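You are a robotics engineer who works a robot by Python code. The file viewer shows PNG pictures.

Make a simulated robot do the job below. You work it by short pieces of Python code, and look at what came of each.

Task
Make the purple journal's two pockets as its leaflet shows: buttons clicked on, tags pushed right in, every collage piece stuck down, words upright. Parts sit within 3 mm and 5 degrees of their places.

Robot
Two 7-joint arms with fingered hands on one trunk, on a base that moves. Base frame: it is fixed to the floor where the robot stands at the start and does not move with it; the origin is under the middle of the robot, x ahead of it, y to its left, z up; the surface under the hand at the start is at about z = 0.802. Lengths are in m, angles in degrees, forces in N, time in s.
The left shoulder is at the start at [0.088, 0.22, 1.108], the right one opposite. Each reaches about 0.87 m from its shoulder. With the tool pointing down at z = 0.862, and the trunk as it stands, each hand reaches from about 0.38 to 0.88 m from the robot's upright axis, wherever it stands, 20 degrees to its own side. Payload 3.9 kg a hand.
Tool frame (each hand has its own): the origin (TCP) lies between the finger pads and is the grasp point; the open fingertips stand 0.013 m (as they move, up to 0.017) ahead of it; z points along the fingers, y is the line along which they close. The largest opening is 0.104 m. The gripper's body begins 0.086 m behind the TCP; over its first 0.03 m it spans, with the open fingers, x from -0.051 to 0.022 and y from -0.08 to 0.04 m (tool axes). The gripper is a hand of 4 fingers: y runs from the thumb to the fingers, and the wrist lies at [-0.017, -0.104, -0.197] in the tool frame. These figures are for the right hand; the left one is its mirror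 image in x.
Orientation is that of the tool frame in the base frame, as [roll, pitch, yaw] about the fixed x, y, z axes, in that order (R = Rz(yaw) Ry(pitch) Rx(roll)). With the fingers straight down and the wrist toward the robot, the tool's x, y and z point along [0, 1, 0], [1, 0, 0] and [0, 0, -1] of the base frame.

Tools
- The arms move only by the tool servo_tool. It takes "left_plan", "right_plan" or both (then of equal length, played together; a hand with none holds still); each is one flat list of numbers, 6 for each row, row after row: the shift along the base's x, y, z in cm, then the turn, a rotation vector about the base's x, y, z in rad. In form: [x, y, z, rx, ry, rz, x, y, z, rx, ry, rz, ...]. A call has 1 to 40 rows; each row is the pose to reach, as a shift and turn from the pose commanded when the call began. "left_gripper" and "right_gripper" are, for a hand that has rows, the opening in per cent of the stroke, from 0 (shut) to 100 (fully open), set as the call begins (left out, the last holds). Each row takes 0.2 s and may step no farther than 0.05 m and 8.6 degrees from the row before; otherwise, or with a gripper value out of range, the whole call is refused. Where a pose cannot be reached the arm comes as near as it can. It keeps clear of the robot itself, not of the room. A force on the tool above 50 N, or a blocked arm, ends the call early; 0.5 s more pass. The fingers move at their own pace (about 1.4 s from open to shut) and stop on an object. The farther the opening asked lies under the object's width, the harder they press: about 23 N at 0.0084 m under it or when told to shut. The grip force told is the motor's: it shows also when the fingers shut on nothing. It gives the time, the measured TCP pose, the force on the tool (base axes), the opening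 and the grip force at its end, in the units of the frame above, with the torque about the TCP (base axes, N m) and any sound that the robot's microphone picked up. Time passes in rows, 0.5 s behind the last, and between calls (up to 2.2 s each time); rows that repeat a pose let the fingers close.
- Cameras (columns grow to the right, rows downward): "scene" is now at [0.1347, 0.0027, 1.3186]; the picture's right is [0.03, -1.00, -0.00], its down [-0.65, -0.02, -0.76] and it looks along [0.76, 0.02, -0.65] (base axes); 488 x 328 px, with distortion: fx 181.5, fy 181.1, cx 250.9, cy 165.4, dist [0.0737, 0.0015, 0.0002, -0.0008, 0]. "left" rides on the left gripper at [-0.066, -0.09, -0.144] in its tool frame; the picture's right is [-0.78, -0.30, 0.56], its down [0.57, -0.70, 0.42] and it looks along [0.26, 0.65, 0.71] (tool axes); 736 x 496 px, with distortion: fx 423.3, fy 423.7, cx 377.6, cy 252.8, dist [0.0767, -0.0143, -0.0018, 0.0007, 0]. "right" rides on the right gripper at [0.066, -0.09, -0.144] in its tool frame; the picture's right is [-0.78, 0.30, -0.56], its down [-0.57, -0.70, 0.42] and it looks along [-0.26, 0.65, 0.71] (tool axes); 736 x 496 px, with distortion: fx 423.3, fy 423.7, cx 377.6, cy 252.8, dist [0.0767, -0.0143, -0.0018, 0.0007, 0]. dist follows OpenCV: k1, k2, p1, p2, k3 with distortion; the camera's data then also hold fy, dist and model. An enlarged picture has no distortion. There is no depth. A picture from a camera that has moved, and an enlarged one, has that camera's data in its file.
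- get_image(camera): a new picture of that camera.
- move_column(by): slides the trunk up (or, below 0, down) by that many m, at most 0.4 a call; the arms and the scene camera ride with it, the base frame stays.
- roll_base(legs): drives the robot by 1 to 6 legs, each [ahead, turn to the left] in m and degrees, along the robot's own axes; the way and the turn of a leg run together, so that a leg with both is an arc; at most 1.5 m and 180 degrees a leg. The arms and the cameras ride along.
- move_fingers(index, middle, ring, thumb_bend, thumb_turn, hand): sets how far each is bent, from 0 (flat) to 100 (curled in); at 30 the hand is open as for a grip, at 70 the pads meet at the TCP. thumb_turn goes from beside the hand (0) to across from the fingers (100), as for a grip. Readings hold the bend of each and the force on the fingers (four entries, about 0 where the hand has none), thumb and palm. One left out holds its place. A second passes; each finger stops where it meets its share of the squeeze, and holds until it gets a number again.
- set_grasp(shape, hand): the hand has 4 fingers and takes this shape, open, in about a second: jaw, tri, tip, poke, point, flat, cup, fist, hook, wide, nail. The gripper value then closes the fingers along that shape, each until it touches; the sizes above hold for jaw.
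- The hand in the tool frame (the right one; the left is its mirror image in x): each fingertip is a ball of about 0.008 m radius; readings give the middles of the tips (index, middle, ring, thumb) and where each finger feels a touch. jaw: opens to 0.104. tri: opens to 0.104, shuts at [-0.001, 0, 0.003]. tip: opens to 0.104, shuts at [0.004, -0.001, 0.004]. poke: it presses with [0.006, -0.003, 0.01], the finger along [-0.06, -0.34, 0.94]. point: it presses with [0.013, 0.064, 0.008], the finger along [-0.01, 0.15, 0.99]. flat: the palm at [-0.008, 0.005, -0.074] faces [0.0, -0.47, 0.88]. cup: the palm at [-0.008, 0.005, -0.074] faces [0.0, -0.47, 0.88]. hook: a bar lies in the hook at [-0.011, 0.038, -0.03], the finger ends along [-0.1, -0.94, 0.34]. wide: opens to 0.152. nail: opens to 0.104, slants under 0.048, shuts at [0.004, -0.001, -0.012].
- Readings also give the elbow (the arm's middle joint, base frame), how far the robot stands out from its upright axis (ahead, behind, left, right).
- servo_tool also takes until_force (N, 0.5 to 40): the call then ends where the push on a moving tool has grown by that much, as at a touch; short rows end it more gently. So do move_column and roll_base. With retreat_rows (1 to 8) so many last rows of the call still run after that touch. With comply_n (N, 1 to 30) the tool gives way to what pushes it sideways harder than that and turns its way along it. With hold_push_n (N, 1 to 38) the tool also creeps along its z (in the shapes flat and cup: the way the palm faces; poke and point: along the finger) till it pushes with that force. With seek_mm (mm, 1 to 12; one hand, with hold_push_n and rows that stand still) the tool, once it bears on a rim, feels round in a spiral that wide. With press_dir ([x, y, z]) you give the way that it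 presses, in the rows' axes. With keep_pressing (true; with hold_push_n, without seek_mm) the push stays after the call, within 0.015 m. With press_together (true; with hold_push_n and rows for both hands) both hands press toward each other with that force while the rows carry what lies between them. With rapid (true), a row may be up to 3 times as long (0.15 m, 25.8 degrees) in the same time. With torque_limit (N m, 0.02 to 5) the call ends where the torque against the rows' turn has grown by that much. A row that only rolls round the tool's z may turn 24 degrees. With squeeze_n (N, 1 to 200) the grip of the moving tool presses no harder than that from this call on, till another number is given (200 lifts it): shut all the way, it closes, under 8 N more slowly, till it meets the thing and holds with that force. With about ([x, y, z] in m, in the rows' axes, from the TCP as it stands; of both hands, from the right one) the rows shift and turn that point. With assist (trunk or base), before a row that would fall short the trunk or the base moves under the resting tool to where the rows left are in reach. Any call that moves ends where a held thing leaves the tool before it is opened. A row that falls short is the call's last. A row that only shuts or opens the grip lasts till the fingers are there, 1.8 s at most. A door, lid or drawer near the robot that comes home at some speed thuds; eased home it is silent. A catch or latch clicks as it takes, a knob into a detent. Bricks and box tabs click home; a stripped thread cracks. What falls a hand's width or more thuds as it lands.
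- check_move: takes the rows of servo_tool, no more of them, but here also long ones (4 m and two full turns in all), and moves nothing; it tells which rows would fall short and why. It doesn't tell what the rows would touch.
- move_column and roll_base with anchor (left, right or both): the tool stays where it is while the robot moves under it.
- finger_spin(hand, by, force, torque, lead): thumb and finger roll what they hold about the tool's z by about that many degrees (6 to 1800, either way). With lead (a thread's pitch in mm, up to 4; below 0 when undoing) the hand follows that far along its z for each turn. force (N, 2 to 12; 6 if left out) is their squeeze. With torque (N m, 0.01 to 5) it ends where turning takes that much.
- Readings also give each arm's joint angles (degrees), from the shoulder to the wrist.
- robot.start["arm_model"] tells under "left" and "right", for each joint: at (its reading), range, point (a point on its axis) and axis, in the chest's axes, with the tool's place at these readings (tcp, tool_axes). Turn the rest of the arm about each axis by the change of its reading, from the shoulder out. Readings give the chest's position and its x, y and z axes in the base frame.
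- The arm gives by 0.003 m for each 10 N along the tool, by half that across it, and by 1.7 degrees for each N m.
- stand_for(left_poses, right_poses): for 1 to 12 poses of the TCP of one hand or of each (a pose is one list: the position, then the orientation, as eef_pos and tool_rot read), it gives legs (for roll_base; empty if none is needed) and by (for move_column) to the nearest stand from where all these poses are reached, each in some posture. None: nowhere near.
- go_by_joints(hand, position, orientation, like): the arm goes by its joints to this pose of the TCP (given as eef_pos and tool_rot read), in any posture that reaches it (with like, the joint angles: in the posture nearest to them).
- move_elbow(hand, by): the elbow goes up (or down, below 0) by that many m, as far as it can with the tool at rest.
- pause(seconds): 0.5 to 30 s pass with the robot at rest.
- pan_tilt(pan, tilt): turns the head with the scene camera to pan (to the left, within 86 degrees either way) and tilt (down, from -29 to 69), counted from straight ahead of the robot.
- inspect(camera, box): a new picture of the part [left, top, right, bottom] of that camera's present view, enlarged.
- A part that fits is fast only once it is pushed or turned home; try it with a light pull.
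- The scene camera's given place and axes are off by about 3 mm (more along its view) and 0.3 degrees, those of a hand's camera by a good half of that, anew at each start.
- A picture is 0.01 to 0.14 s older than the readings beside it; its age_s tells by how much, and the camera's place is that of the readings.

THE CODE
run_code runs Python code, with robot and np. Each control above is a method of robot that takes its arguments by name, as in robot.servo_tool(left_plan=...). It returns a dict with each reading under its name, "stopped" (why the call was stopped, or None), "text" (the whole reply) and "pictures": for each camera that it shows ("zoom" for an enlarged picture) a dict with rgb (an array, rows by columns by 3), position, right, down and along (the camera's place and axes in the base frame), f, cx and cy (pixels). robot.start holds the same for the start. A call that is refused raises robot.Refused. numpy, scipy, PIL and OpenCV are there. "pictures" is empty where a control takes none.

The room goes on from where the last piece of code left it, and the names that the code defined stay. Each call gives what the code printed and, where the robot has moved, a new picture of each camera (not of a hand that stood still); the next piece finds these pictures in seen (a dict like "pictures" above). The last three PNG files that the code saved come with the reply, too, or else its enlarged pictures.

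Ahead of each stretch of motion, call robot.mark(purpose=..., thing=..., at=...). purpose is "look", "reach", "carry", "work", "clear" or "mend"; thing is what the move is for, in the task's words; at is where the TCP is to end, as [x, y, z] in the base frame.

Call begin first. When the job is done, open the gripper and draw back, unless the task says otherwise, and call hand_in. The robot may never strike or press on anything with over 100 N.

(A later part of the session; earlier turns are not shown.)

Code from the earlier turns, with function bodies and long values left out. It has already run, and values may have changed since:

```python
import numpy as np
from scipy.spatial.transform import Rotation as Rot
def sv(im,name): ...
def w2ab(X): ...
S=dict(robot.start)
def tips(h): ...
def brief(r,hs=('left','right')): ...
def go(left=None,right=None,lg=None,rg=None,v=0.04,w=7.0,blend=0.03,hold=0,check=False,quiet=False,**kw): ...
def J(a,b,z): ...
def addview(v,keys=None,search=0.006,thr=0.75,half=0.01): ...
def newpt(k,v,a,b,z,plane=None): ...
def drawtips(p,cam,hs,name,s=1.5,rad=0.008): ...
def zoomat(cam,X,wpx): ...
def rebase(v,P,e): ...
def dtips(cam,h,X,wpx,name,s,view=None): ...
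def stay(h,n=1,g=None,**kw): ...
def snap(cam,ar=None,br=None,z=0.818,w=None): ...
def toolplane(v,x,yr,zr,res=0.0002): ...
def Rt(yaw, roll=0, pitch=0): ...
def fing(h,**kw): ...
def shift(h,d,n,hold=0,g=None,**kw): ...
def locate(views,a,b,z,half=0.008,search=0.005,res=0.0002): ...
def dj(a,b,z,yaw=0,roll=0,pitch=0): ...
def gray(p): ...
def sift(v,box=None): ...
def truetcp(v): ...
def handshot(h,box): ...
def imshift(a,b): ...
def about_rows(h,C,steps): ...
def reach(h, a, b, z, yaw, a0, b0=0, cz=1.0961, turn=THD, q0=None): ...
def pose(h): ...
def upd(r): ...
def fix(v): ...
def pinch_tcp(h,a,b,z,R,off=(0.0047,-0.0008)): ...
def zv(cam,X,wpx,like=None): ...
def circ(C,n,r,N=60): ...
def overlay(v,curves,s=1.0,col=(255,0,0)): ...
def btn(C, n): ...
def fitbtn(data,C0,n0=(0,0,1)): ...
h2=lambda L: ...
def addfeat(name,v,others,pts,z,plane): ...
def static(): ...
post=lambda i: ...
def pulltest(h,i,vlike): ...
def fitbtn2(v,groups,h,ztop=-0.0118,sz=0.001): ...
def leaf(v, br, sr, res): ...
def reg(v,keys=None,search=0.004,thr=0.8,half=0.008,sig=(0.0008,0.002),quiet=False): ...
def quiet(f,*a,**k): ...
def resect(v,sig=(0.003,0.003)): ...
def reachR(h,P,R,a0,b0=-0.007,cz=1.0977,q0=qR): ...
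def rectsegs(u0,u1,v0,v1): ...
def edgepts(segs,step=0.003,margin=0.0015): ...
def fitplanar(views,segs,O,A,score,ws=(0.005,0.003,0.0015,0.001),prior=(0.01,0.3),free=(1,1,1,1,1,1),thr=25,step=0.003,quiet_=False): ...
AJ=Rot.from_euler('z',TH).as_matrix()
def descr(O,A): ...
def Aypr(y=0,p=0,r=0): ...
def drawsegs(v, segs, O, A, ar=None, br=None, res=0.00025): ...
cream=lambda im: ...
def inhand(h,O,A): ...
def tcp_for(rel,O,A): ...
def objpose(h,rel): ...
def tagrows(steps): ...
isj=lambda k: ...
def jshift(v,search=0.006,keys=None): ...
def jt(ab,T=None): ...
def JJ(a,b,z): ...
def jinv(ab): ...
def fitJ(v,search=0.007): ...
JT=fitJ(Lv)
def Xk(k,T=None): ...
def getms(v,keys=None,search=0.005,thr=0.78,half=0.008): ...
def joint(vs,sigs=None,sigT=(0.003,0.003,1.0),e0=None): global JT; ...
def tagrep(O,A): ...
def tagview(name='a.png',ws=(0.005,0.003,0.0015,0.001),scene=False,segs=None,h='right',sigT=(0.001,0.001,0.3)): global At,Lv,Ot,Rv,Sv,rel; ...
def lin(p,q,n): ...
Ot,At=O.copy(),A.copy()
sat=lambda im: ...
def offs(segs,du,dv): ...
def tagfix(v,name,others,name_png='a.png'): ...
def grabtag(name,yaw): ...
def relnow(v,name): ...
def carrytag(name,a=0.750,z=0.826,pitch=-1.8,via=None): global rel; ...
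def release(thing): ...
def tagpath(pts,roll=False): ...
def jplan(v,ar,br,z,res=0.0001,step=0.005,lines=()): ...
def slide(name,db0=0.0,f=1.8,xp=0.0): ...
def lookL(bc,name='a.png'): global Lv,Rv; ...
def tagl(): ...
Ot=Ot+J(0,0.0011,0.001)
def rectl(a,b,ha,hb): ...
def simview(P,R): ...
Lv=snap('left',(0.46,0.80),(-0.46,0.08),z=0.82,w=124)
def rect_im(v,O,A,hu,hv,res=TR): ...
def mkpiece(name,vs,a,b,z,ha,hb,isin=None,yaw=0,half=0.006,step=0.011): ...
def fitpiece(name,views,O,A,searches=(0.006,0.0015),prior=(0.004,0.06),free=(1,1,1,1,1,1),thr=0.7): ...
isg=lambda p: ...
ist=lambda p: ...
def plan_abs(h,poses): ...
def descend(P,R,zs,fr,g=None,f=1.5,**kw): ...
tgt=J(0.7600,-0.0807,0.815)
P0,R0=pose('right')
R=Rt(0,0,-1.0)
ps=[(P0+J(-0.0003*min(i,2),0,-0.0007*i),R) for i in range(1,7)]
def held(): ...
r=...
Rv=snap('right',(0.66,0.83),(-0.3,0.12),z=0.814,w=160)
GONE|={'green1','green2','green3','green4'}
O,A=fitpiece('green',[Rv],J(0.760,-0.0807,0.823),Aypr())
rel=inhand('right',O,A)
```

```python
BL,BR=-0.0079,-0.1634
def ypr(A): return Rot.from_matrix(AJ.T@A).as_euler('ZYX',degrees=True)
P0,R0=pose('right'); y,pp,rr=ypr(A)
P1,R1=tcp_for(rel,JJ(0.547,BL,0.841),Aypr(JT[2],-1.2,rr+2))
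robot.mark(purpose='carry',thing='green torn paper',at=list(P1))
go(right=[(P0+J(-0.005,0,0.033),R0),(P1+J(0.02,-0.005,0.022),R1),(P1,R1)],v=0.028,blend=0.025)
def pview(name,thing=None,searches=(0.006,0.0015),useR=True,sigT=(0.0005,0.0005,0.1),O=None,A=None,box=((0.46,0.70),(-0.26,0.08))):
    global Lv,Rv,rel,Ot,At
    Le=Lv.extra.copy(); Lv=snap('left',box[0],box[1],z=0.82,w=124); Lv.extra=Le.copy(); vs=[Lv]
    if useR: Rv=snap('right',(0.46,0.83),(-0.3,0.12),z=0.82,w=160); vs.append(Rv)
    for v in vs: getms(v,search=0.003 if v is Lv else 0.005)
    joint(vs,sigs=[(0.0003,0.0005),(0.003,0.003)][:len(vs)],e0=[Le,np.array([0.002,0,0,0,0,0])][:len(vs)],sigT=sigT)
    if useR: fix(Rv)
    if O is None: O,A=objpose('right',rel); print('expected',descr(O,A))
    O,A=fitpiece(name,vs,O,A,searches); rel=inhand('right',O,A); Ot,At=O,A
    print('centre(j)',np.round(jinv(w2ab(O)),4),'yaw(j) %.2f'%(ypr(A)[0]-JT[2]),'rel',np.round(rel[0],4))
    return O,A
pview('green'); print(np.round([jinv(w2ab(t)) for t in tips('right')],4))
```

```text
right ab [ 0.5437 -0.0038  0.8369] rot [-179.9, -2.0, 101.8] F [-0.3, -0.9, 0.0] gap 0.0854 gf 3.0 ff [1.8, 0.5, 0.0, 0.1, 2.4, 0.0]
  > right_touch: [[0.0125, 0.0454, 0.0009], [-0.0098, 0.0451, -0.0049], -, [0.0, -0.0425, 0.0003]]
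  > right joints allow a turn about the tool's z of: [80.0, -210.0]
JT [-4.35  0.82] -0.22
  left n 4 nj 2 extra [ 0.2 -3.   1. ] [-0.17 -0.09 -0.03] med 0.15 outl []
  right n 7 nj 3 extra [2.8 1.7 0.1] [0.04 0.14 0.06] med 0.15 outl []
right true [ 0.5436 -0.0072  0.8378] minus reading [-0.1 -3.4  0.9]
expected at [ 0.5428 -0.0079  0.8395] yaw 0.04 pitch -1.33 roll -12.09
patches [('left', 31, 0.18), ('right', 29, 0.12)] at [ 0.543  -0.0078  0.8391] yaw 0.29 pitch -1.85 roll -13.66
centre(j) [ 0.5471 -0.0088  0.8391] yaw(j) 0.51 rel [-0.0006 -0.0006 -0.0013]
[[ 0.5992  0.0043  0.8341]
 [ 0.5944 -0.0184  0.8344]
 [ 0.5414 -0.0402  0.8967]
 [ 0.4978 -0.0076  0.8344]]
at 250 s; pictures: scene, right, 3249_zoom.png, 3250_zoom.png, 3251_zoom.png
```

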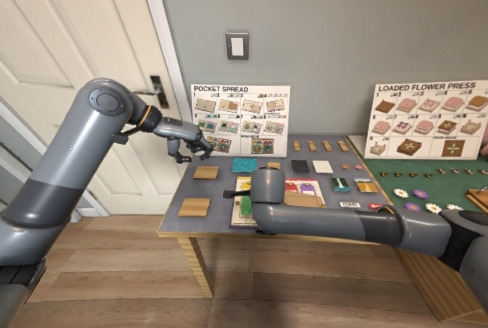

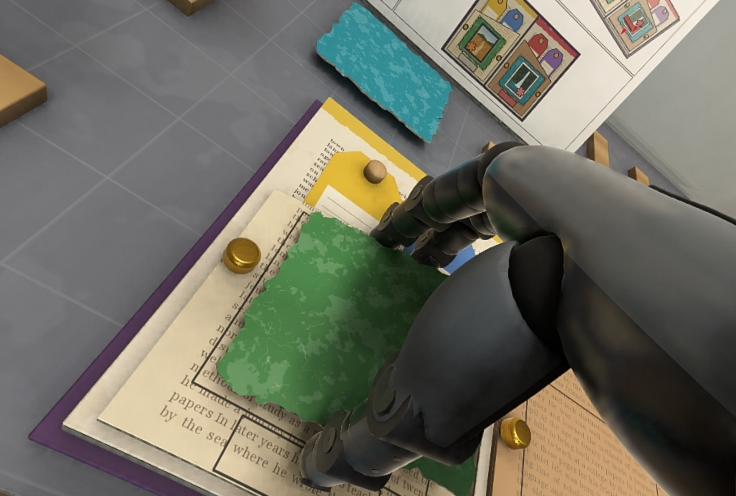

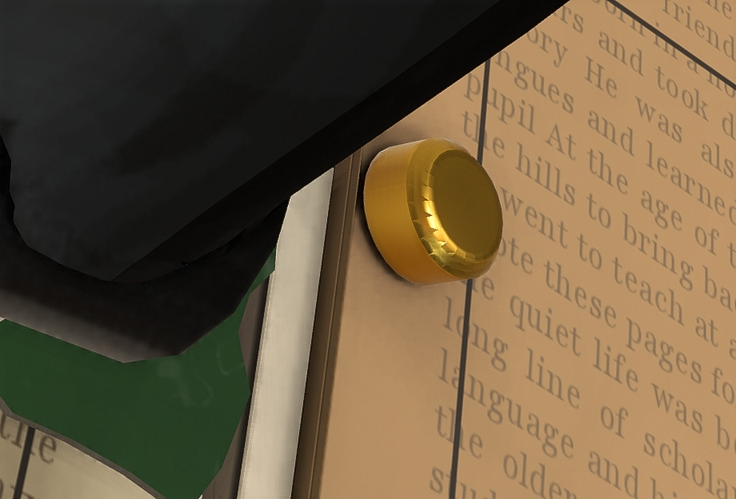

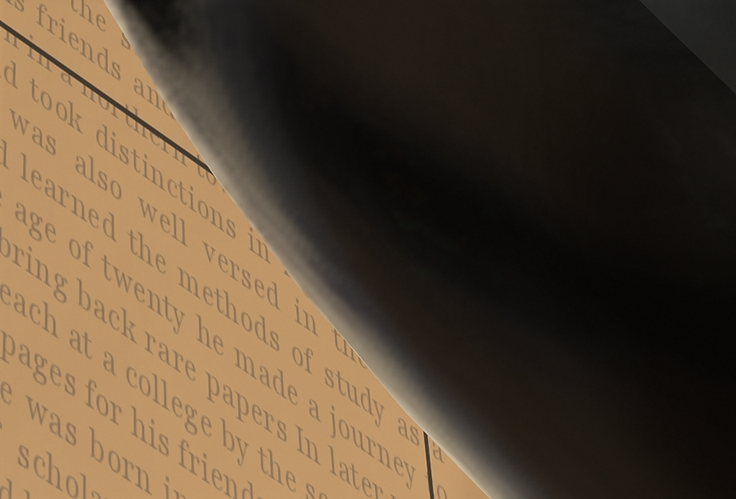

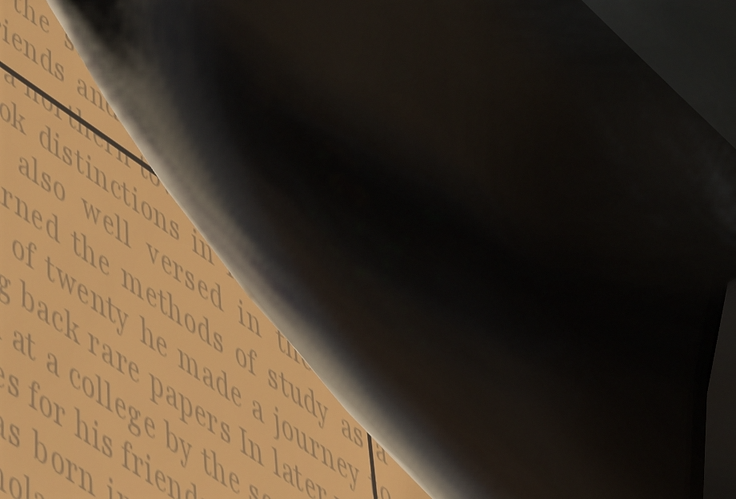

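```python
def objrows(steps): return about_rows('right',Ot,[dj(*s) for s in steps])
def setdown(thing,a,b,dz,db=0.0,da=0.0,dp=0.0,f=1.3,n=5):
    o=w2ab(Ot); q=jt([a+da,b+db,0])-o; dy=JT[2]-ypr(At)[0]; st=[]
    zs=[-dz*0.35,-dz*0.6]+list(np.linspace(-dz*0.78,-dz-0.0012,n-1))
    for i,z in enumerate(zs): k=min(1,(i+1)/2); st.append((q[0]*k,q[1]*k,z,dy*k,0,dp*k))
    robot.mark(purpose='carry',thing=thing,at=list(pose('right')[0]+J(q[0],q[1],-dz)))
    r=upd(robot.servo_tool(right_plan=objrows(st),until_force=f)); brief(r,['right']); return r
setdown('green torn paper',0.547,BL,0.0043,db=0.0007)
pview('green',searches=(0.003,0.001)); sv(np.hstack([rect_im(v,Ot,At,0.06,0.07) for v in (Lv,Rv)]),'a.png')
```

```text
right ab [ 0.5449 -0.0042  0.8328] rot [-180.0, -1.9, 101.2] F [0.9, -0.1, 1.0] gap 0.0848 gf 2.6 ff [1.9, 0.8, 0.0, 0.0, 2.2, 0.0]
STOPPED: stopped in row 6 (right hand): the force on the tool changed by as much as was asked; the commanded pose now lies on the row's line, as far along as the tool got
  > right_touch: [[0.0116, 0.0448, 0.001], [-0.0138, 0.0473, 0.0049], -, [0.0001, -0.0432, 0.0003]]
  > right joints allow a turn about the tool's z of: [80.0, -210.0]
  > stopped in row 6 (right hand): the force on the tool changed by as much as was asked; the commanded pose now lies on the row's line, as far along as the tool got
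JT [-4.52  0.79] -0.33
  left n 7 nj 4 extra [ 0.2 -3.1  1.1] [-0.18 -0.08 -0.02] med 0.17 outl []
  right n 6 nj 3 extra [ 1.3  1.2 -0.7] [0.09 0.06 0.01] med 0.11 outl [('wL15', 4.5)]
right true [ 0.5442 -0.0057  0.8336] minus reading [-0.6 -1.5  0.8]
expected at [ 0.5437 -0.0063  0.8349] yaw -0.21 pitch -1.93 roll -13.72
patches [('left', 33, 0.09), ('right', 25, 0.1)] at [ 0.5436 -0.0062  0.8357] yaw -0.11 pitch -1.83 roll -15.15
centre(j) [ 0.5476 -0.0072  0.8357] yaw(j) 0.22 rel [-0.0004 -0.0007 -0.0021]
at 252 s; pictures: scene, right, a.png
```

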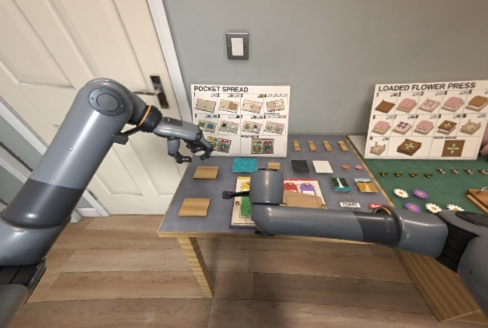

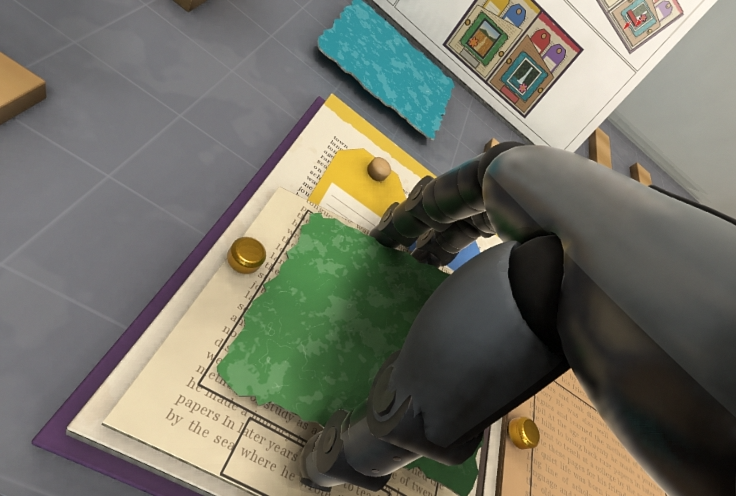

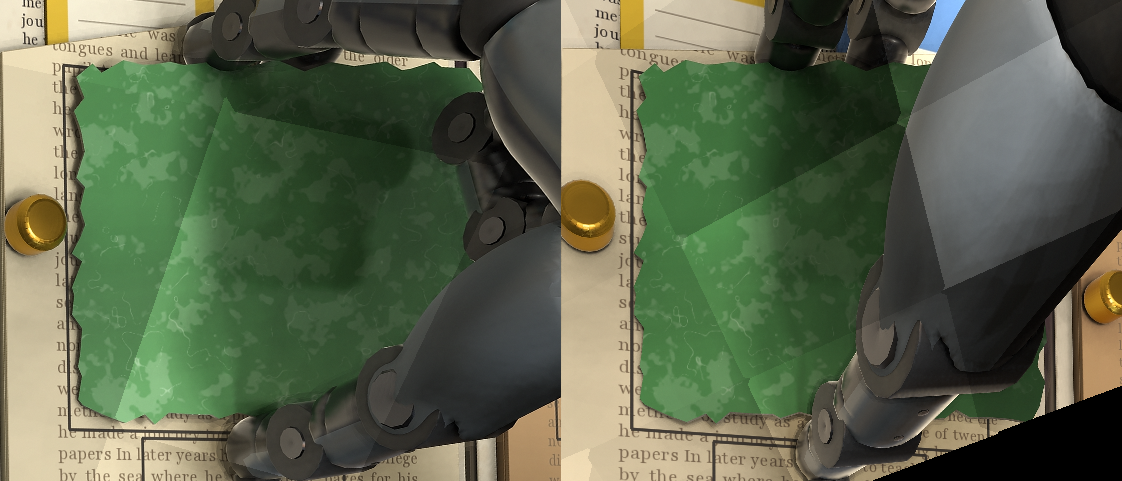

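```python
def letgo(thing,g,up=0.012):
    robot.mark(purpose='clear',thing=thing,at=list(pose('right')[0]+J(0,0,up)))
    r=upd(robot.servo_tool(right_plan=[0,0,0,0,0,0, 0,0,0,0,0,0, 0,0,0.05,0,0,0, 0,0,up*40,0,0,0, 0,0,up*100,0,0,0],right_gripper=g)); brief(r,['right'])
GONE|={'wL15'}
letgo('green torn paper',95)
pview('green',O=JJ(0.547,BL,0.8218),A=Aypr(JT[2]))
def outl(bc): return rectl(0.547,bc,0.046,0.052)+rectl(0.490,bc,0.00915,0.030)
sv(np.hstack([jplan(v,(0.475,0.615),(BL-0.07,BL+0.07),0.8218,res=0.00025,step=0,lines=outl(BL)) for v in (Lv,Rv)]),'a.png')
```

```text
right ab [ 0.5446 -0.0055  0.8455] rot [180.0, -2.0, 101.1] F [-0.2, 0.1, -0.2] gap 0.0933 gf 0.0 ff [0.1, 0.0, 0.0, 0.0, 0.0, 0.0]
  > right joints allow a turn about the tool's z of: [80.0, -210.0]
JT [-4.66  0.64] -0.33
  left n 4 nj 3 extra [ 0.1 -3.   1.1] [-0.18 -0.07 -0.03] med 0.12 outl []
  right n 5 nj 3 extra [ 1.6  0.9 -1. ] [ 0.   -0.03 -0.05] med 0.06 outl []
right true [ 0.5438 -0.007   0.8467] minus reading [-0.8 -1.5  1.2]
patches [('left', 52, 0.1), ('right', 32, 0.27)] at [ 0.5389 -0.0088  0.8214] yaw -1.82 pitch -0.06 roll -0.11
centre(j) [ 0.5431 -0.0096  0.8214] yaw(j) -1.50 rel [-0.0028 -0.0049  0.0252]
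at 254 s; pictures: scene, right, a.png
```

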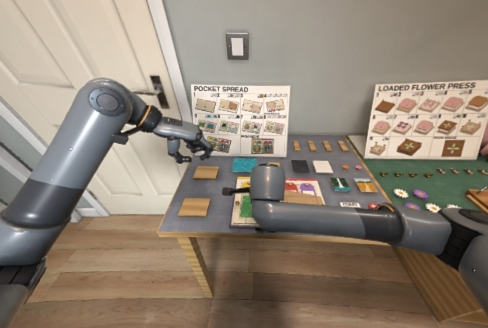

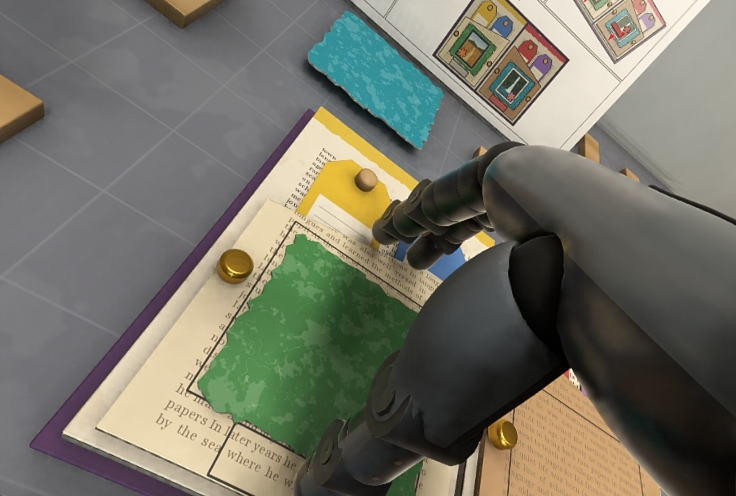

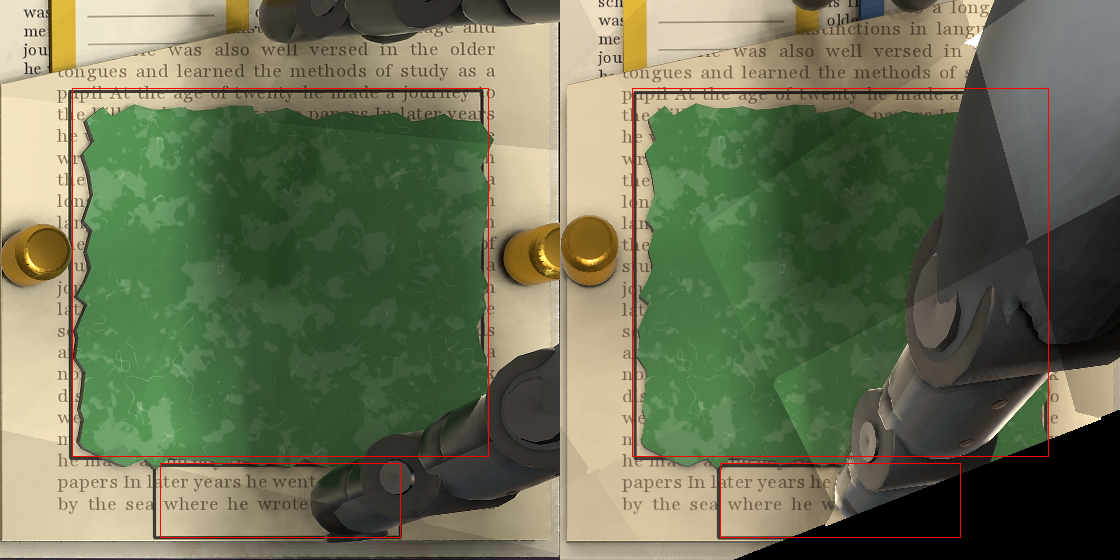

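```python
def tipgoal(i,X,R): return X-R@np.array(S['right_fingertips'][i])
R=Rt(0,0,-4); B=JJ(0.4895,-0.0448,0.8206+0.0085); tgt=tipgoal(3,B,R)
robot.mark(purpose='mend',thing='green torn paper',at=list(tgt))
P0,R0=pose('right'); print(np.round(w2ab(tgt),4))
z0=tgt[2]
descend(tgt,R,[P0[2],P0[2]-0.001,z0+0.008,z0+0.004,z0+0.0022,z0+0.0012,z0+0.0004,z0-0.0004,z0-0.0012,z0-0.002],[0.25,0.6,0.9,1,1,1,1,1,1,1],f=1.2)
pview('green',O=Ot,A=At); print(np.round([jinv(w2ab(t)) for t in tips('right')],4))
sv(zoomat('left',JJ(0.495,-0.045,0.823),70)['rgb'],'a.png')
```

```text
[ 0.5427 -0.0433  0.8358]
right ab [ 0.5436 -0.0414  0.8321] rot [176.2, -0.3, 101.8] F [-0.8, -0.2, -0.2] gap 0.0926 gf 0.0 ff [0.0, 0.1, 0.0, 0.1, 0.8, 0.0]
STOPPED: stopped in row 10 (right hand): the force on the tool changed by as much as was asked; the commanded pose now lies on the row's line, as far along as the tool got
  > right_touch: [-, -, -, [0.0003, -0.0594, 0.0099]]
  > right joints allow a turn about the tool's z of: [80.0, -250.0]
  > stopped in row 10 (right hand): the force on the tool changed by as much as was asked; the commanded pose now lies on the row's line, as far along as the tool got
JT [-4.46  0.7 ] -0.32
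  left n 4 nj 3 extra [ 0.1 -3.1  1.2] [-0.18 -0.08 -0.02] med 0.08 outl []
  right n 8 nj 3 extra [ 1.8 -0.6 -2.3] [-0.13  0.01  0.05] med 0.07 outl [('qR0', 0.8)]
right true [ 0.5426 -0.0421  0.8348] minus reading [-1.  -0.6  2.7]
patches [('left', 54, 0.11), ('right', 48, 0.14)] at [ 0.5392 -0.0086  0.8217] yaw -1.73 pitch -0.22 roll -0.00
centre(j) [ 0.5432 -0.0095  0.8217] yaw(j) -1.42 rel [ 0.0334 -0.0043  0.013 ]
[[ 0.6033 -0.0303  0.8351]
 [ 0.6036 -0.0541  0.8349]
 [ 0.5358 -0.0731  0.8879]
 [ 0.49   -0.0427  0.8298]]
at 268 s; pictures: scene, right, a.png
```

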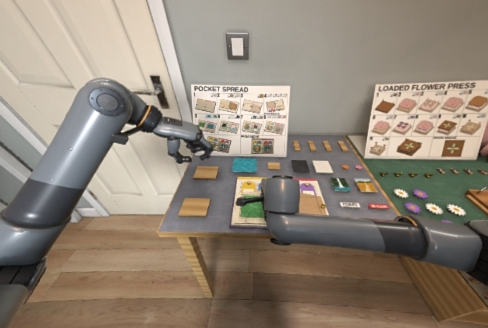

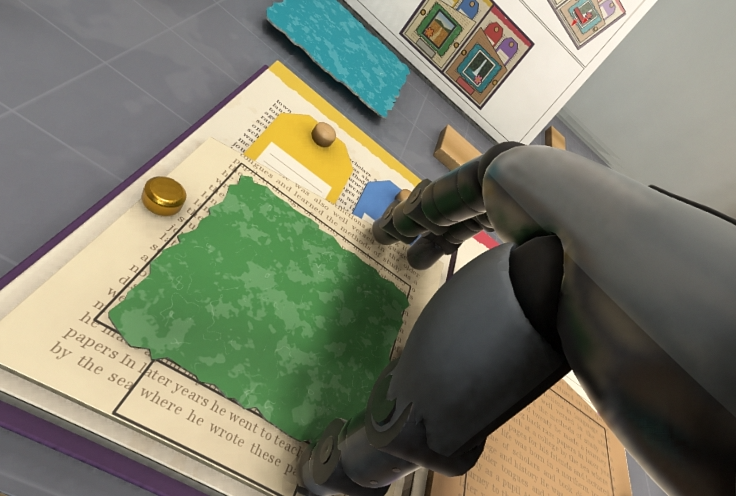

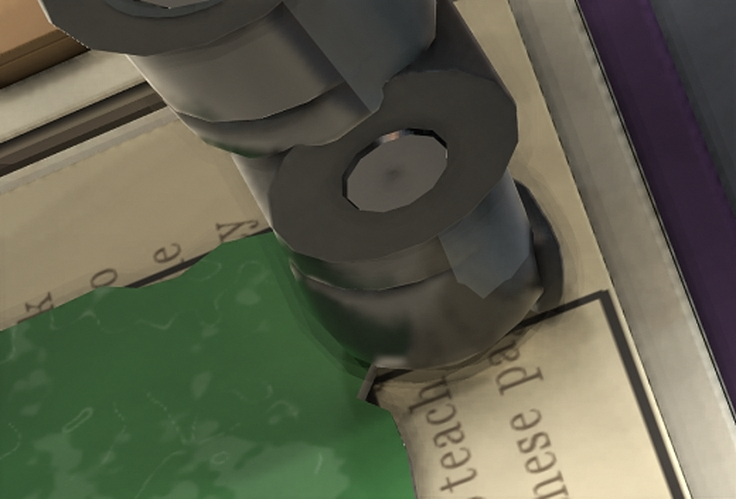

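```python
robot.mark(purpose='mend',thing='green torn paper',at=list(pose('right')[0]+J(0.0075,0.001,0)))
st=[(0.0017,0,0),(0.0034,0,0),(0.0048,0.0003,0),(0.0062,0.0007,0),(0.0075,0.0011,0)]
r=upd(robot.servo_tool(right_plan=[float(round(x,5)) for s in st for x in list(J(*s)*100)+[0,0,0]],until_force=2.5)); brief(r,['right'])
pview('green',O=Ot,A=At); print(np.round([jinv(w2ab(t)) for t in tips('right')],4))
sv(np.hstack([jplan(v,(0.475,0.615),(BL-0.07,BL+0.07),0.8212,res=0.00025,step=0,lines=outl(BL)) for v in (Lv,Rv)]),'a.png')
```

```text
right ab [ 0.5498 -0.0399  0.8344] rot [176.4, -0.3, 102.0] F [-0.9, 0.8, 2.5] gap 0.0884 gf 0.0 ff [0.0, 0.1, 0.1, 0.0, 2.8, 0.1]
  > right_touch: [-, -, -, [0.004, -0.06, 0.0096]]
  > right joints allow a turn about the tool's z of: [80.0, -250.0]
JT [-4.09  0.94] -0.33
  left n 6 nj 3 extra [ 0.2 -3.1  1.2] [-0.18 -0.09 -0.01] med 0.1 outl []
  right n 7 nj 3 extra [ 1.2  0.6 -0.2] [-0.09  0.05  0.22] med 0.08 outl []
right true [ 0.5493 -0.0413  0.8348] minus reading [-0.5 -1.4  0.4]
patches [('left', 53, 0.06), ('right', 49, 0.09)] at [ 0.5433 -0.0067  0.8216] yaw -0.14 pitch -0.13 roll -0.12
centre(j) [ 0.5469 -0.0079  0.8216] yaw(j) 0.18 rel [ 0.0344 -0.0069  0.013 ]
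[[ 0.6096 -0.0297  0.835 ]
 [ 0.6099 -0.0535  0.8348]
 [ 0.5422 -0.0726  0.8879]
 [ 0.4995 -0.0431  0.8294]]
at 277 s; pictures: scene, right, a.png
```

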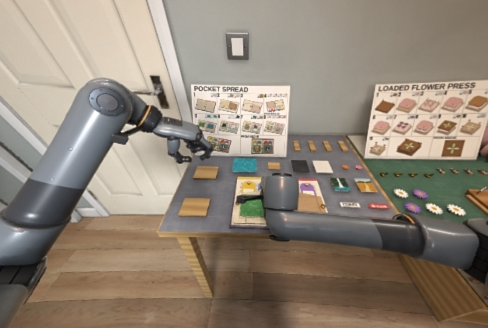

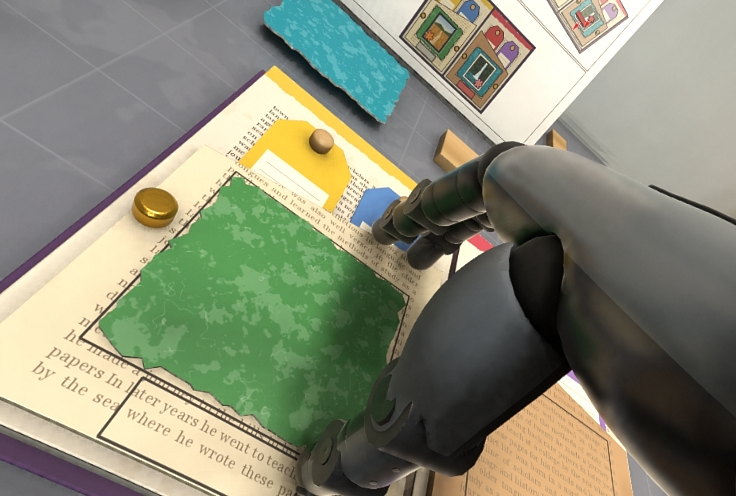

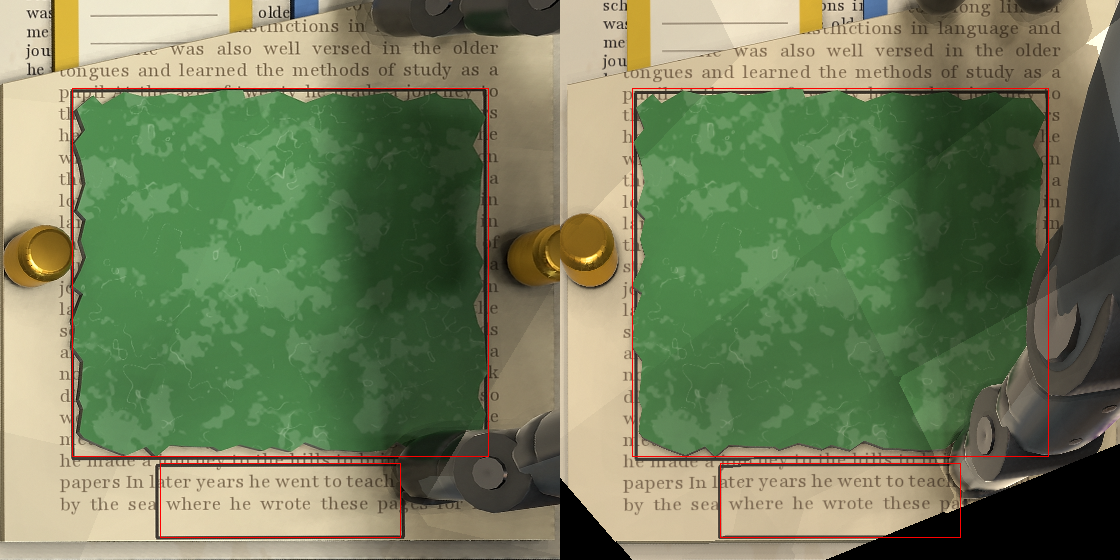

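```python
R=Rt(0,0,-0.5); P0,R0=pose('right'); tgt=JJ(0.547,BL,0.8218+0.0195)
robot.mark(purpose='work',thing='green torn paper',at=list(JJ(0.547,BL,0.8365)))
ps=[(P0+J(-0.001,0,0.003),R0),(P0+J(-0.002,0.003,0.010),R0),(P0+J(-0.004,0.016,0.014),Rt(0,0,-2.5)),(tgt+J(0,-0.004,0.006),R),(tgt+J(0,0,0.003),R),(tgt,R)]
r=upd(robot.servo_tool(right_plan=plan_abs('right',ps[:2]))); 
r=upd(robot.servo_tool(right_plan=plan_abs('right',ps[2:]),right_gripper=32)); brief(r,['right']); print(S['right_fingertips'])
r=stay('right',10,hold_push_n=12); print(r['text'][-900:])
```

```text
right ab [ 0.5443 -0.0064  0.8409] rot [179.7, 0.2, 101.8] F [-0.2, -0.3, -0.8] gap 0.041 gf 2.0 ff [0.0, 0.1, 0.0, 0.0, 0.0, 0.1]
  > right joints allow a turn about the tool's z of: [80.0, -200.0]
[[0.0094, 0.0274, 0.0039], [-0.0115, 0.0276, 0.0046], [-0.0298, -0.0077, -0.0539], [0.0003, -0.0294, 0.0029]]
right ab [ 0.5449 -0.007   0.8334] rot [179.7, -0.1, 101.9] F [-0.1, 1.1, 11.1] gap 0.0342 gf 0.0 ff [0.0, 0.0, 0.0, 0.0, 11.1, 0.0]
  > right_touch: [-, -, -, [0.0049, -0.0292, 0.0127]]
  > right joints allow a turn about the tool's z of: [80.0, -200.0]
wrist_force: [-0.1, 1.1, 11.1]
right_mean force: [0.11, -0.17, 9.84]
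right_torque: [0.0, 0.3, -0.02]
right_finger_gap: 0.0342
right_gripper_force: 0.0
right_shape: tri
right_bend: [57.0, 57.0, 95.0, 57.0, 100.0]
right_finger forces: [0.0, 0.0, 0.0, 0.0, 11.1, 0.0]
right_fingertips: [[0.0097, 0.0235, 0.0043], [-0.011, 0.0252, 0.0043], [-0.0298, -0.0077, -0.0539], [0.0001, -0.0245, 0.0029]]
right_touch: [-, -, -, [0.0049, -0.0292, 0.0127]]
right_joint angles: [56.0, 41.4, -70.8, 121.2, 28.2, -89.1, 87.4]
right_elbow: [0.4168, -0.2807, 1.0001]
right joints allow a turn about the tool's z of: [80.0, -200.0]
trunk travel left (down, up): [-0.555, 0.385]
robot x, y, heading: [0.0307, -0.0016, 11.6]
stands out: [0.589, 0.237, 0.496, 0.413]
chest position: [0.0296, -0.0001, 1.1018]
chest axes: [[0.9795, 0.2013, 0.0009], [-0.2013, 0.9795, 0.0], [-0.0009, -0.0001, 1.0]]
head pan, tilt: [1.9, 40.7]
at 281 s; pictures: scene, right
```

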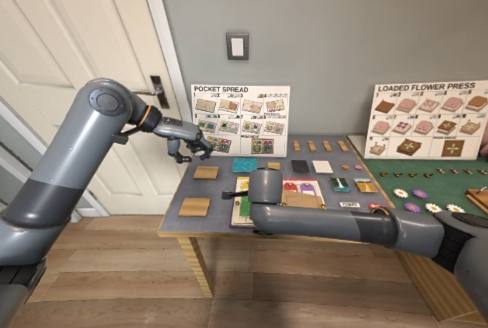

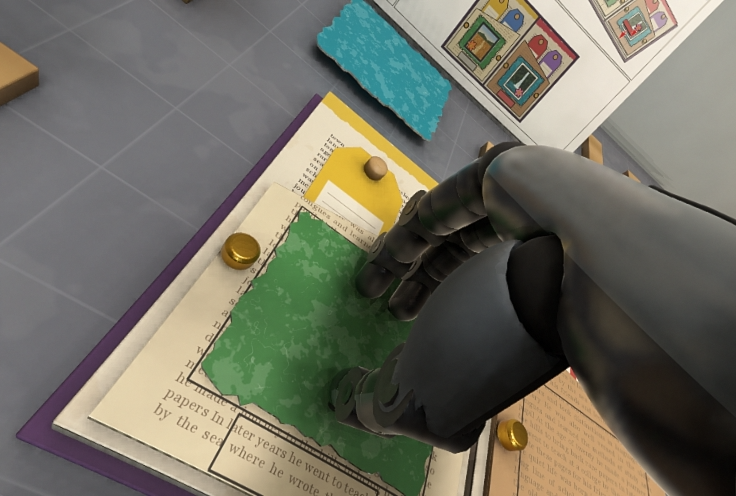

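```python
P0,R0=pose('right'); C=P0+R0@np.array([0.005,-0.029,0.0127])
r=upd(robot.servo_tool(right_plan=about_rows('right',C,[dj(0,0,0,0,0,p) for p in (1,2,3,3,3,3,3,3,3)]),hold_push_n=15)); brief(r,['right'])
pview('green',O=Ot,A=At,searches=(0.003,0.001));
```

```text
right ab [ 0.5462 -0.0066  0.835 ] rot [-178.9, -0.2, 101.9] F [0.4, -0.2, 14.8] gap 0.0342 gf 0.0 ff [7.5, 7.6, 0.0, 0.0, 0.0, 0.0]
  > right_touch: [[0.0122, 0.0237, 0.0132], [-0.0123, 0.0229, 0.0126], -, -]
  > right joints allow a turn about the tool's z of: [80.0, -200.0]
JT [-4.19  1.2 ] -0.22
  left n 6 nj 3 extra [ 0.3 -3.2  1.1] [-0.13  0.03 -0.  ] med 0.23 outl [('qR3', 0.9)]
  right n 6 nj 3 extra [ 1.4  0.9 -0. ] [0.01 0.03 0.07] med 0.06 outl []
right true [ 0.546  -0.0082  0.8355] minus reading [-0.1 -1.6  0.5]
patches [('left', 34, 0.08), ('right', 18, 0.28)] at [ 0.5433 -0.0065  0.8213] yaw -0.02 pitch 0.17 roll -0.22
centre(j) [ 0.5472 -0.0078  0.8213] yaw(j) 0.20 rel [ 0.0017 -0.0025  0.0142]
at 284 s; pictures: scene, 3518_zoom.png, 3519_zoom.png, 3520_zoom.png
```

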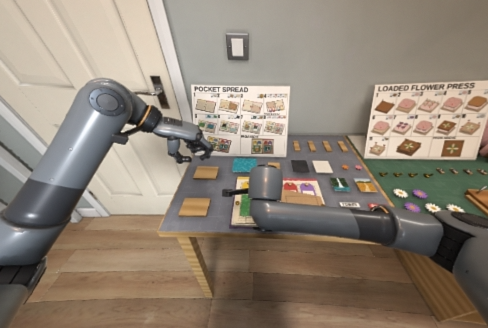

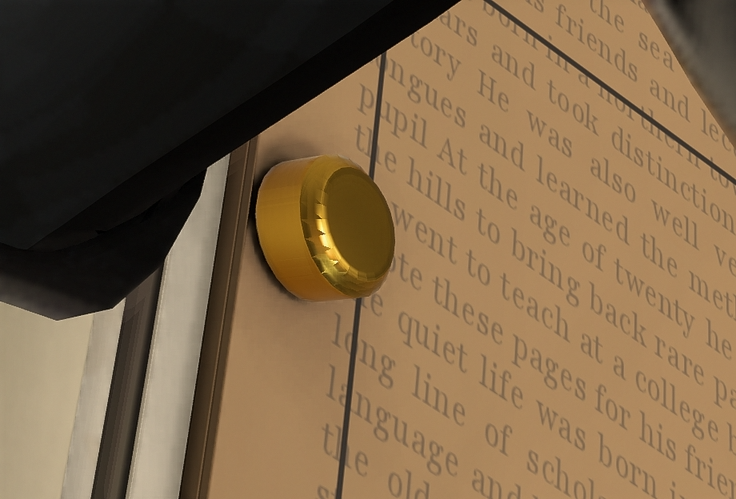

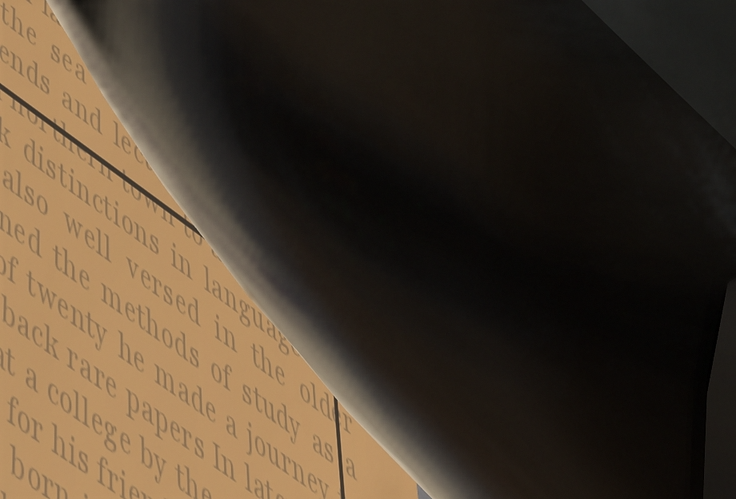

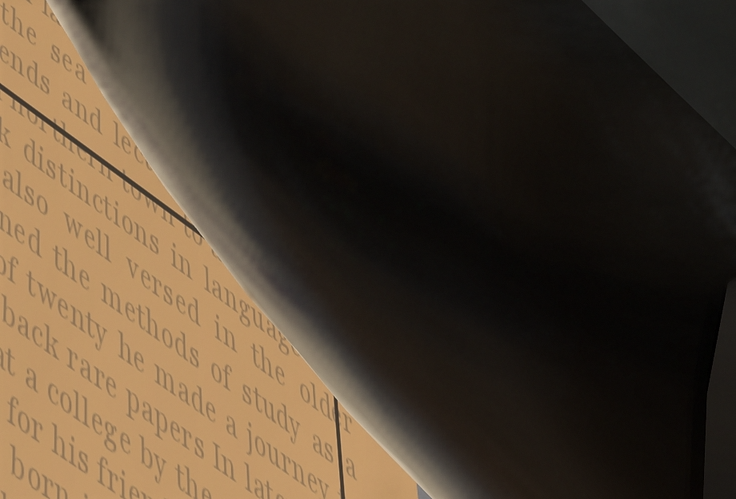

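```python
NAIL=np.array([0.003,-0.029,0.0127])
R=Rt(0,0,-3); tgt=JJ(0.4960,BL,0.8206)-R@NAIL; P0,R0=pose('right')
robot.mark(purpose='work',thing='green torn paper',at=list(tgt))
ps=[(P0+J(0,0,0.005),R0),(P0+J(-0.002,0,0.010),R0),((P0+tgt)/2+J(0,0,0.011),Rt(0,0,-1)),(tgt+J(0.002,0,0.010),R),(tgt+J(0,0,0.008),R)]
r=upd(robot.servo_tool(right_plan=plan_abs('right',ps))); brief(r,['right'])
pview('green',O=Ot,A=At,searches=(0.003,0.001)); P0,R0=pose('right'); print('nail',np.round(jinv(w2ab(P0+R0@NAIL)),4))
z0=tgt[2]; zs=[z for z in (z0+0.004,z0+0.002,z0+0.001,z0+0.0003,z0-0.0004,z0-0.0011,z0-0.0018) if z<P0[2]-0.0003]
descend(tgt,R,zs,[1]*len(zs),f=1.0)
pview('green',O=Ot,A=At,searches=(0.003,0.001)); P0,R0=pose('right'); print('nail',np.round(jinv(w2ab(P0+R0@NAIL)),4))
sv(zoomat('left',JJ(0.5,BL,0.823),60)['rgb'],'a.png')
```

```text
right ab [ 0.5183 -0.0077  0.8345] rot [178.6, 0.2, 101.9] F [0.6, 0.8, 0.5] gap 0.0326 gf 0.0 ff [0.0, 0.1, 0.1, 0.1, 1.1, 0.1]
  > right_touch: [-, -, -, [0.0038, -0.0274, 0.0139]]
  > right joints allow a turn about the tool's z of: [70.0, -210.0]
JT [-4.2   1.32] -0.3
  left n 5 nj 4 extra [ 0.2 -3.1  1.3] [-0.13  0.03  0.02] med 0.12 outl []
  right n 7 nj 3 extra [1.4 0.9 1.1] [ 0.1   0.15 -0.01] med 0.13 outl [('qR7', 7.1)]
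right true [ 0.5191 -0.0098  0.8345] minus reading [ 0.9 -2.1  0. ]
patches [('left', 27, 0.18), ('right', 22, 0.14)] at [ 0.5433 -0.0062  0.8217] yaw -0.04 pitch -0.16 roll 0.00
centre(j) [ 0.5471 -0.0077  0.8217] yaw(j) 0.26 rel [0.0037 0.0238 0.0134]
nail [ 0.4943 -0.0087  0.821 ]
right ab [ 0.5198 -0.0071  0.8346] rot [178.0, 0.1, 101.9] F [0.0, -0.1, 0.1] gap 0.0357 gf 0.1 ff [0.0, 0.0, 0.0, 0.0, 0.0, 0.1]
STOPPED: stopped in row 2 (right hand): the force on the tool changed by as much as was asked; the commanded pose now lies on the row's line, as far along as the tool got
  > right joints allow a turn about the tool's z of: [70.0, -210.0]
  > stopped in row 2 (right hand): the force on the tool changed by as much as was asked; the commanded pose now lies on the row's line, as far along as the tool got
JT [-4.25  1.19] -0.34
  left n 4 nj 3 extra [ 0.1 -3.2  1.4] [-0.12 -0.   -0.14] med 0.15 outl []
  right n 7 nj 3 extra [1.7 1.1 0.3] [ 0.11  0.16 -0.05] med 0.11 outl [('qR7', 8.5), ('qR9', 0.7)]
right true [ 0.5201 -0.0093  0.8353] minus reading [ 0.3 -2.3  0.7]
patches [('left', 37, 0.07), ('right', 23, 0.42)] at [ 0.5432 -0.0059  0.8221] yaw -0.01 pitch 0.00 roll -0.05
centre(j) [ 0.547  -0.0073  0.8221] yaw(j) 0.33 rel [0.0034 0.0226 0.0141]
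nail [ 0.4954 -0.0081  0.8215]
at 286 s; pictures: scene, right, a.png
```

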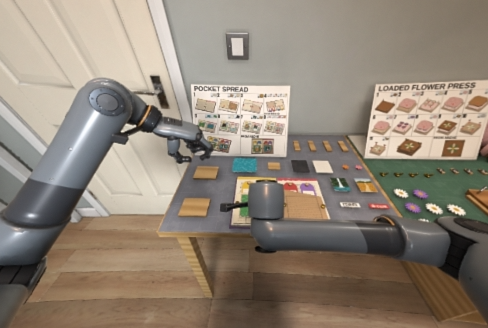

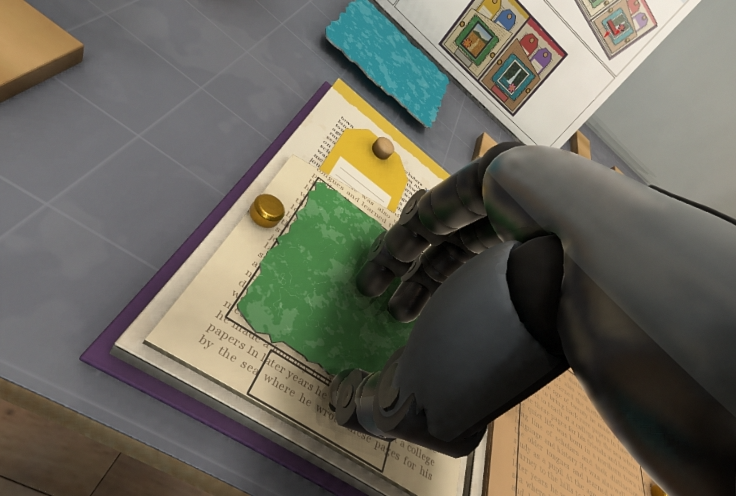

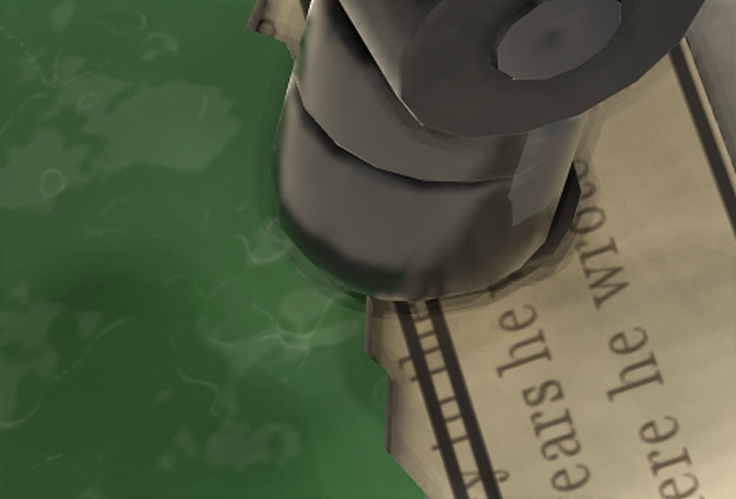

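```python
st=[(0.0015,0,-0.0005),(0.003,0,-0.0007),(0.0045,0,-0.0007)]+[(0.0045+0.0009*i,0,-0.0007) for i in range(1,7)]
r=upd(robot.servo_tool(right_plan=[float(round(x,5)) for s in st for x in list(J(*s)*100)+[0,0,0]],until_force=2.0)); brief(r,['right'])
GONE|={'qR7'}
pview('green',O=Ot,A=At,searches=(0.003,0.001)); P0,R0=pose('right'); print('nail',np.round(jinv(w2ab(P0+R0@NAIL)),4))
sv(zoomat('left',JJ(0.5,BL,0.823),60)['rgb'],'a.png')
```

```text
right ab [ 0.5204 -0.0074  0.8344] rot [177.5, 0.1, 102.0] F [-0.2, -0.1, 0.8] gap 0.0329 gf 0.1 ff [0.0, 0.0, 0.1, 0.1, 0.5, 0.0]
STOPPED: stopped in row 2 (right hand): the force on the tool changed by as much as was asked; the commanded pose now lies on the row's line, as far along as the tool got
  > right_touch: [-, -, -, [0.0049, -0.0299, 0.0134]]
  > right joints allow a turn about the tool's z of: [70.0, -210.0]
  > stopped in row 2 (right hand): the force on the tool changed by as much as was asked; the commanded pose now lies on the row's line, as far along as the tool got
JT [-4.13  1.04] -0.34
  left n 4 nj 3 extra [-0.1 -3.1  1.5] [-0.11 -0.02 -0.12] med 0.11 outl []
  right n 3 nj 1 extra [2.9 1.1 0.2] [ 0.12 -0.    0.14] med 0.02 outl []
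right true [ 0.5208 -0.01    0.8355] minus reading [ 0.5 -2.7  1.1]
patches [('left', 36, 0.08), ('right', 22, 0.3)] at [ 0.5434 -0.0061  0.822 ] yaw -0.03 pitch 0.05 roll -0.06
centre(j) [ 0.547  -0.0073  0.822 ] yaw(j) 0.31 rel [0.0039 0.0219 0.0146]
nail [ 0.4961 -0.0087  0.8215]
at 287 s; pictures: scene, a.png
```

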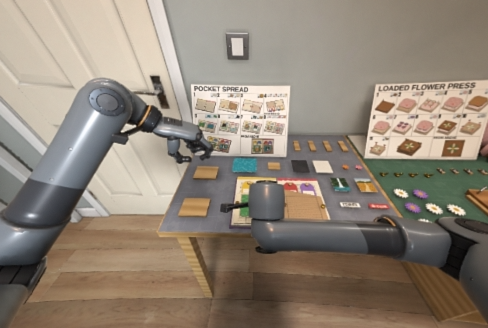

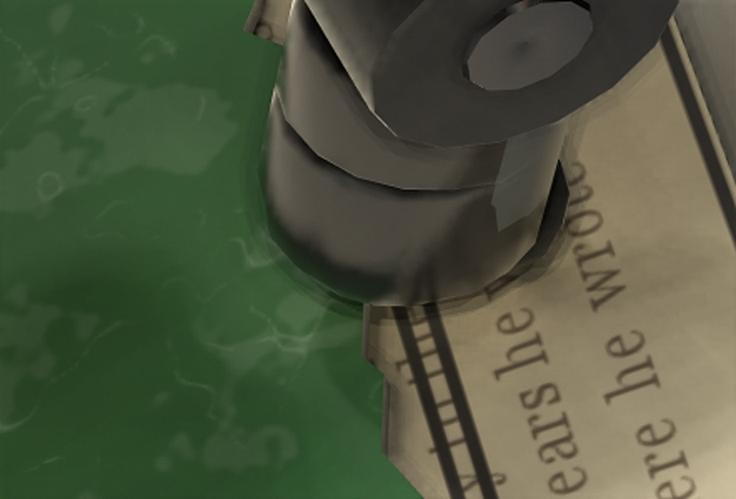

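```python
st=[(0.0015,0,0),(0.003,0,0),(0.0042,0,0)]+[(0.0042+0.0009*i,0,0) for i in range(1,6)]
r=upd(robot.servo_tool(right_plan=[float(round(x,5)) for s in st for x in list(J(*s)*100)+[0,0,0]],until_force=2.5)); brief(r,['right'])
pview('green',O=Ot,A=At,searches=(0.003,0.001)); P0,R0=pose('right'); print('nail',np.round(jinv(w2ab(P0+R0@NAIL)),4),S['right_fingertips'])
sv(zoomat('left',JJ(0.5,BL,0.823),60)['rgb'],'a.png')
```

```text
right ab [ 0.5208 -0.01    0.8355] rot [177.0, 0.1, 101.9] F [-0.3, 0.6, -0.4] gap 0.035 gf 0.0 ff [0.0, 0.1, 0.0, 0.0, 0.1, 0.1]
STOPPED: stopped in row 2 (right hand): the force on the tool changed by as much as was asked; the commanded pose now lies on the row's line, as far along as the tool got
  > right joints allow a turn about the tool's z of: [70.0, -210.0]
  > stopped in row 2 (right hand): the force on the tool changed by as much as was asked; the commanded pose now lies on the row's line, as far along as the tool got
JT [-4.02  1.15] -0.34
  left n 4 nj 3 extra [-0.  -3.1  1.5] [-0.11 -0.02 -0.11] med 0.1 outl []
  right n 6 nj 3 extra [2.9 1.  0.7] [ 0.06 -0.05 -0.01] med 0.07 outl []
right true [ 0.5214 -0.0101  0.8348] minus reading [ 0.7 -2.8  0.7]
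patches [('left', 29, 0.14), ('right', 23, 0.12)] at [ 0.5435 -0.0063  0.8217] yaw -0.08 pitch -0.08 roll -0.09
centre(j) [ 0.5471 -0.0076  0.8217] yaw(j) 0.26 rel [0.0037 0.0214 0.0142]
nail [ 0.4967 -0.0088  0.8206] [[0.0095, 0.0256, 0.0036], [-0.011, 0.0244, 0.0046], [-0.0298, -0.0077, -0.0539], [0.0008, -0.0255, 0.0015]]
at 288 s; pictures: scene, a.png
```

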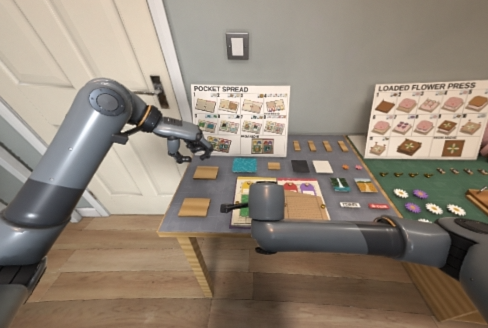

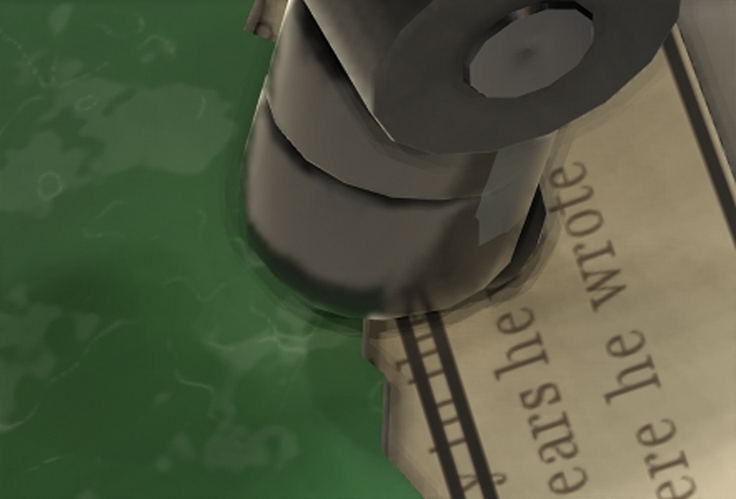

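```python
st=[(0.001,0,0.0003),(0.0025,0,0.0003),(0.004,0,0.0002)]+[(0.004+0.0009*i,0,0.0002) for i in range(1,5)]
r=upd(robot.servo_tool(right_plan=[float(round(x,5)) for s in st for x in list(J(*s)*100)+[0,0,0]]+[float(x) for x in list(J(*st[-1])*100)+[0,0,0]]*2,until_force=6)); brief(r,['right']); print(S['right_mean force'])
pview('green',O=Ot,A=At,searches=(0.003,0.001)); P0,R0=pose('right'); print('nail',np.round(jinv(w2ab(P0+R0@NAIL)),4),S['right_fingertips'])
sv(zoomat('left',JJ(0.5,BL,0.823),60)['rgb'],'a.png')
```

```text
right ab [ 0.528  -0.0067  0.8345] rot [177.3, 0.0, 102.0] F [-0.2, 0.2, 2.1] gap 0.0333 gf 0.0 ff [0.0, 0.0, 0.0, 0.0, 3.3, 0.1]
  > right_touch: [-, -, -, [0.0024, -0.0287, 0.013]]
  > right joints allow a turn about the tool's z of: [80.0, -210.0]
[-1.08, -0.25, 2.37]
JT [-2.98  1.04] -0.29
  left n 5 nj 4 extra [ 0.  -3.   1.6] [-0.11 -0.03 -0.09] med 0.13 outl []
  right n 7 nj 2 extra [3.  1.3 0.4] [ 0.09 -0.04  0.15] med 0.1 outl [('qR8', 1.8), ('qR9', 1.7)]
right true [ 0.5284 -0.0095  0.8354] minus reading [ 0.4 -2.8  0.9]
patches [('left', 32, 0.06), ('right', 20, 0.45)] at [ 0.5444 -0.0061  0.822 ] yaw 0.01 pitch -0.02 roll -0.02
centre(j) [ 0.547  -0.0073  0.822 ] yaw(j) 0.30 rel [0.0034 0.0154 0.0141]
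nail [ 0.5026 -0.008   0.8213] [[0.0095, 0.0256, 0.0036], [-0.011, 0.0244, 0.0046], [-0.0298, -0.0077, -0.0539], [0.0002, -0.0252, 0.0027]]
at 290 s; pictures: scene, right, a.png
```

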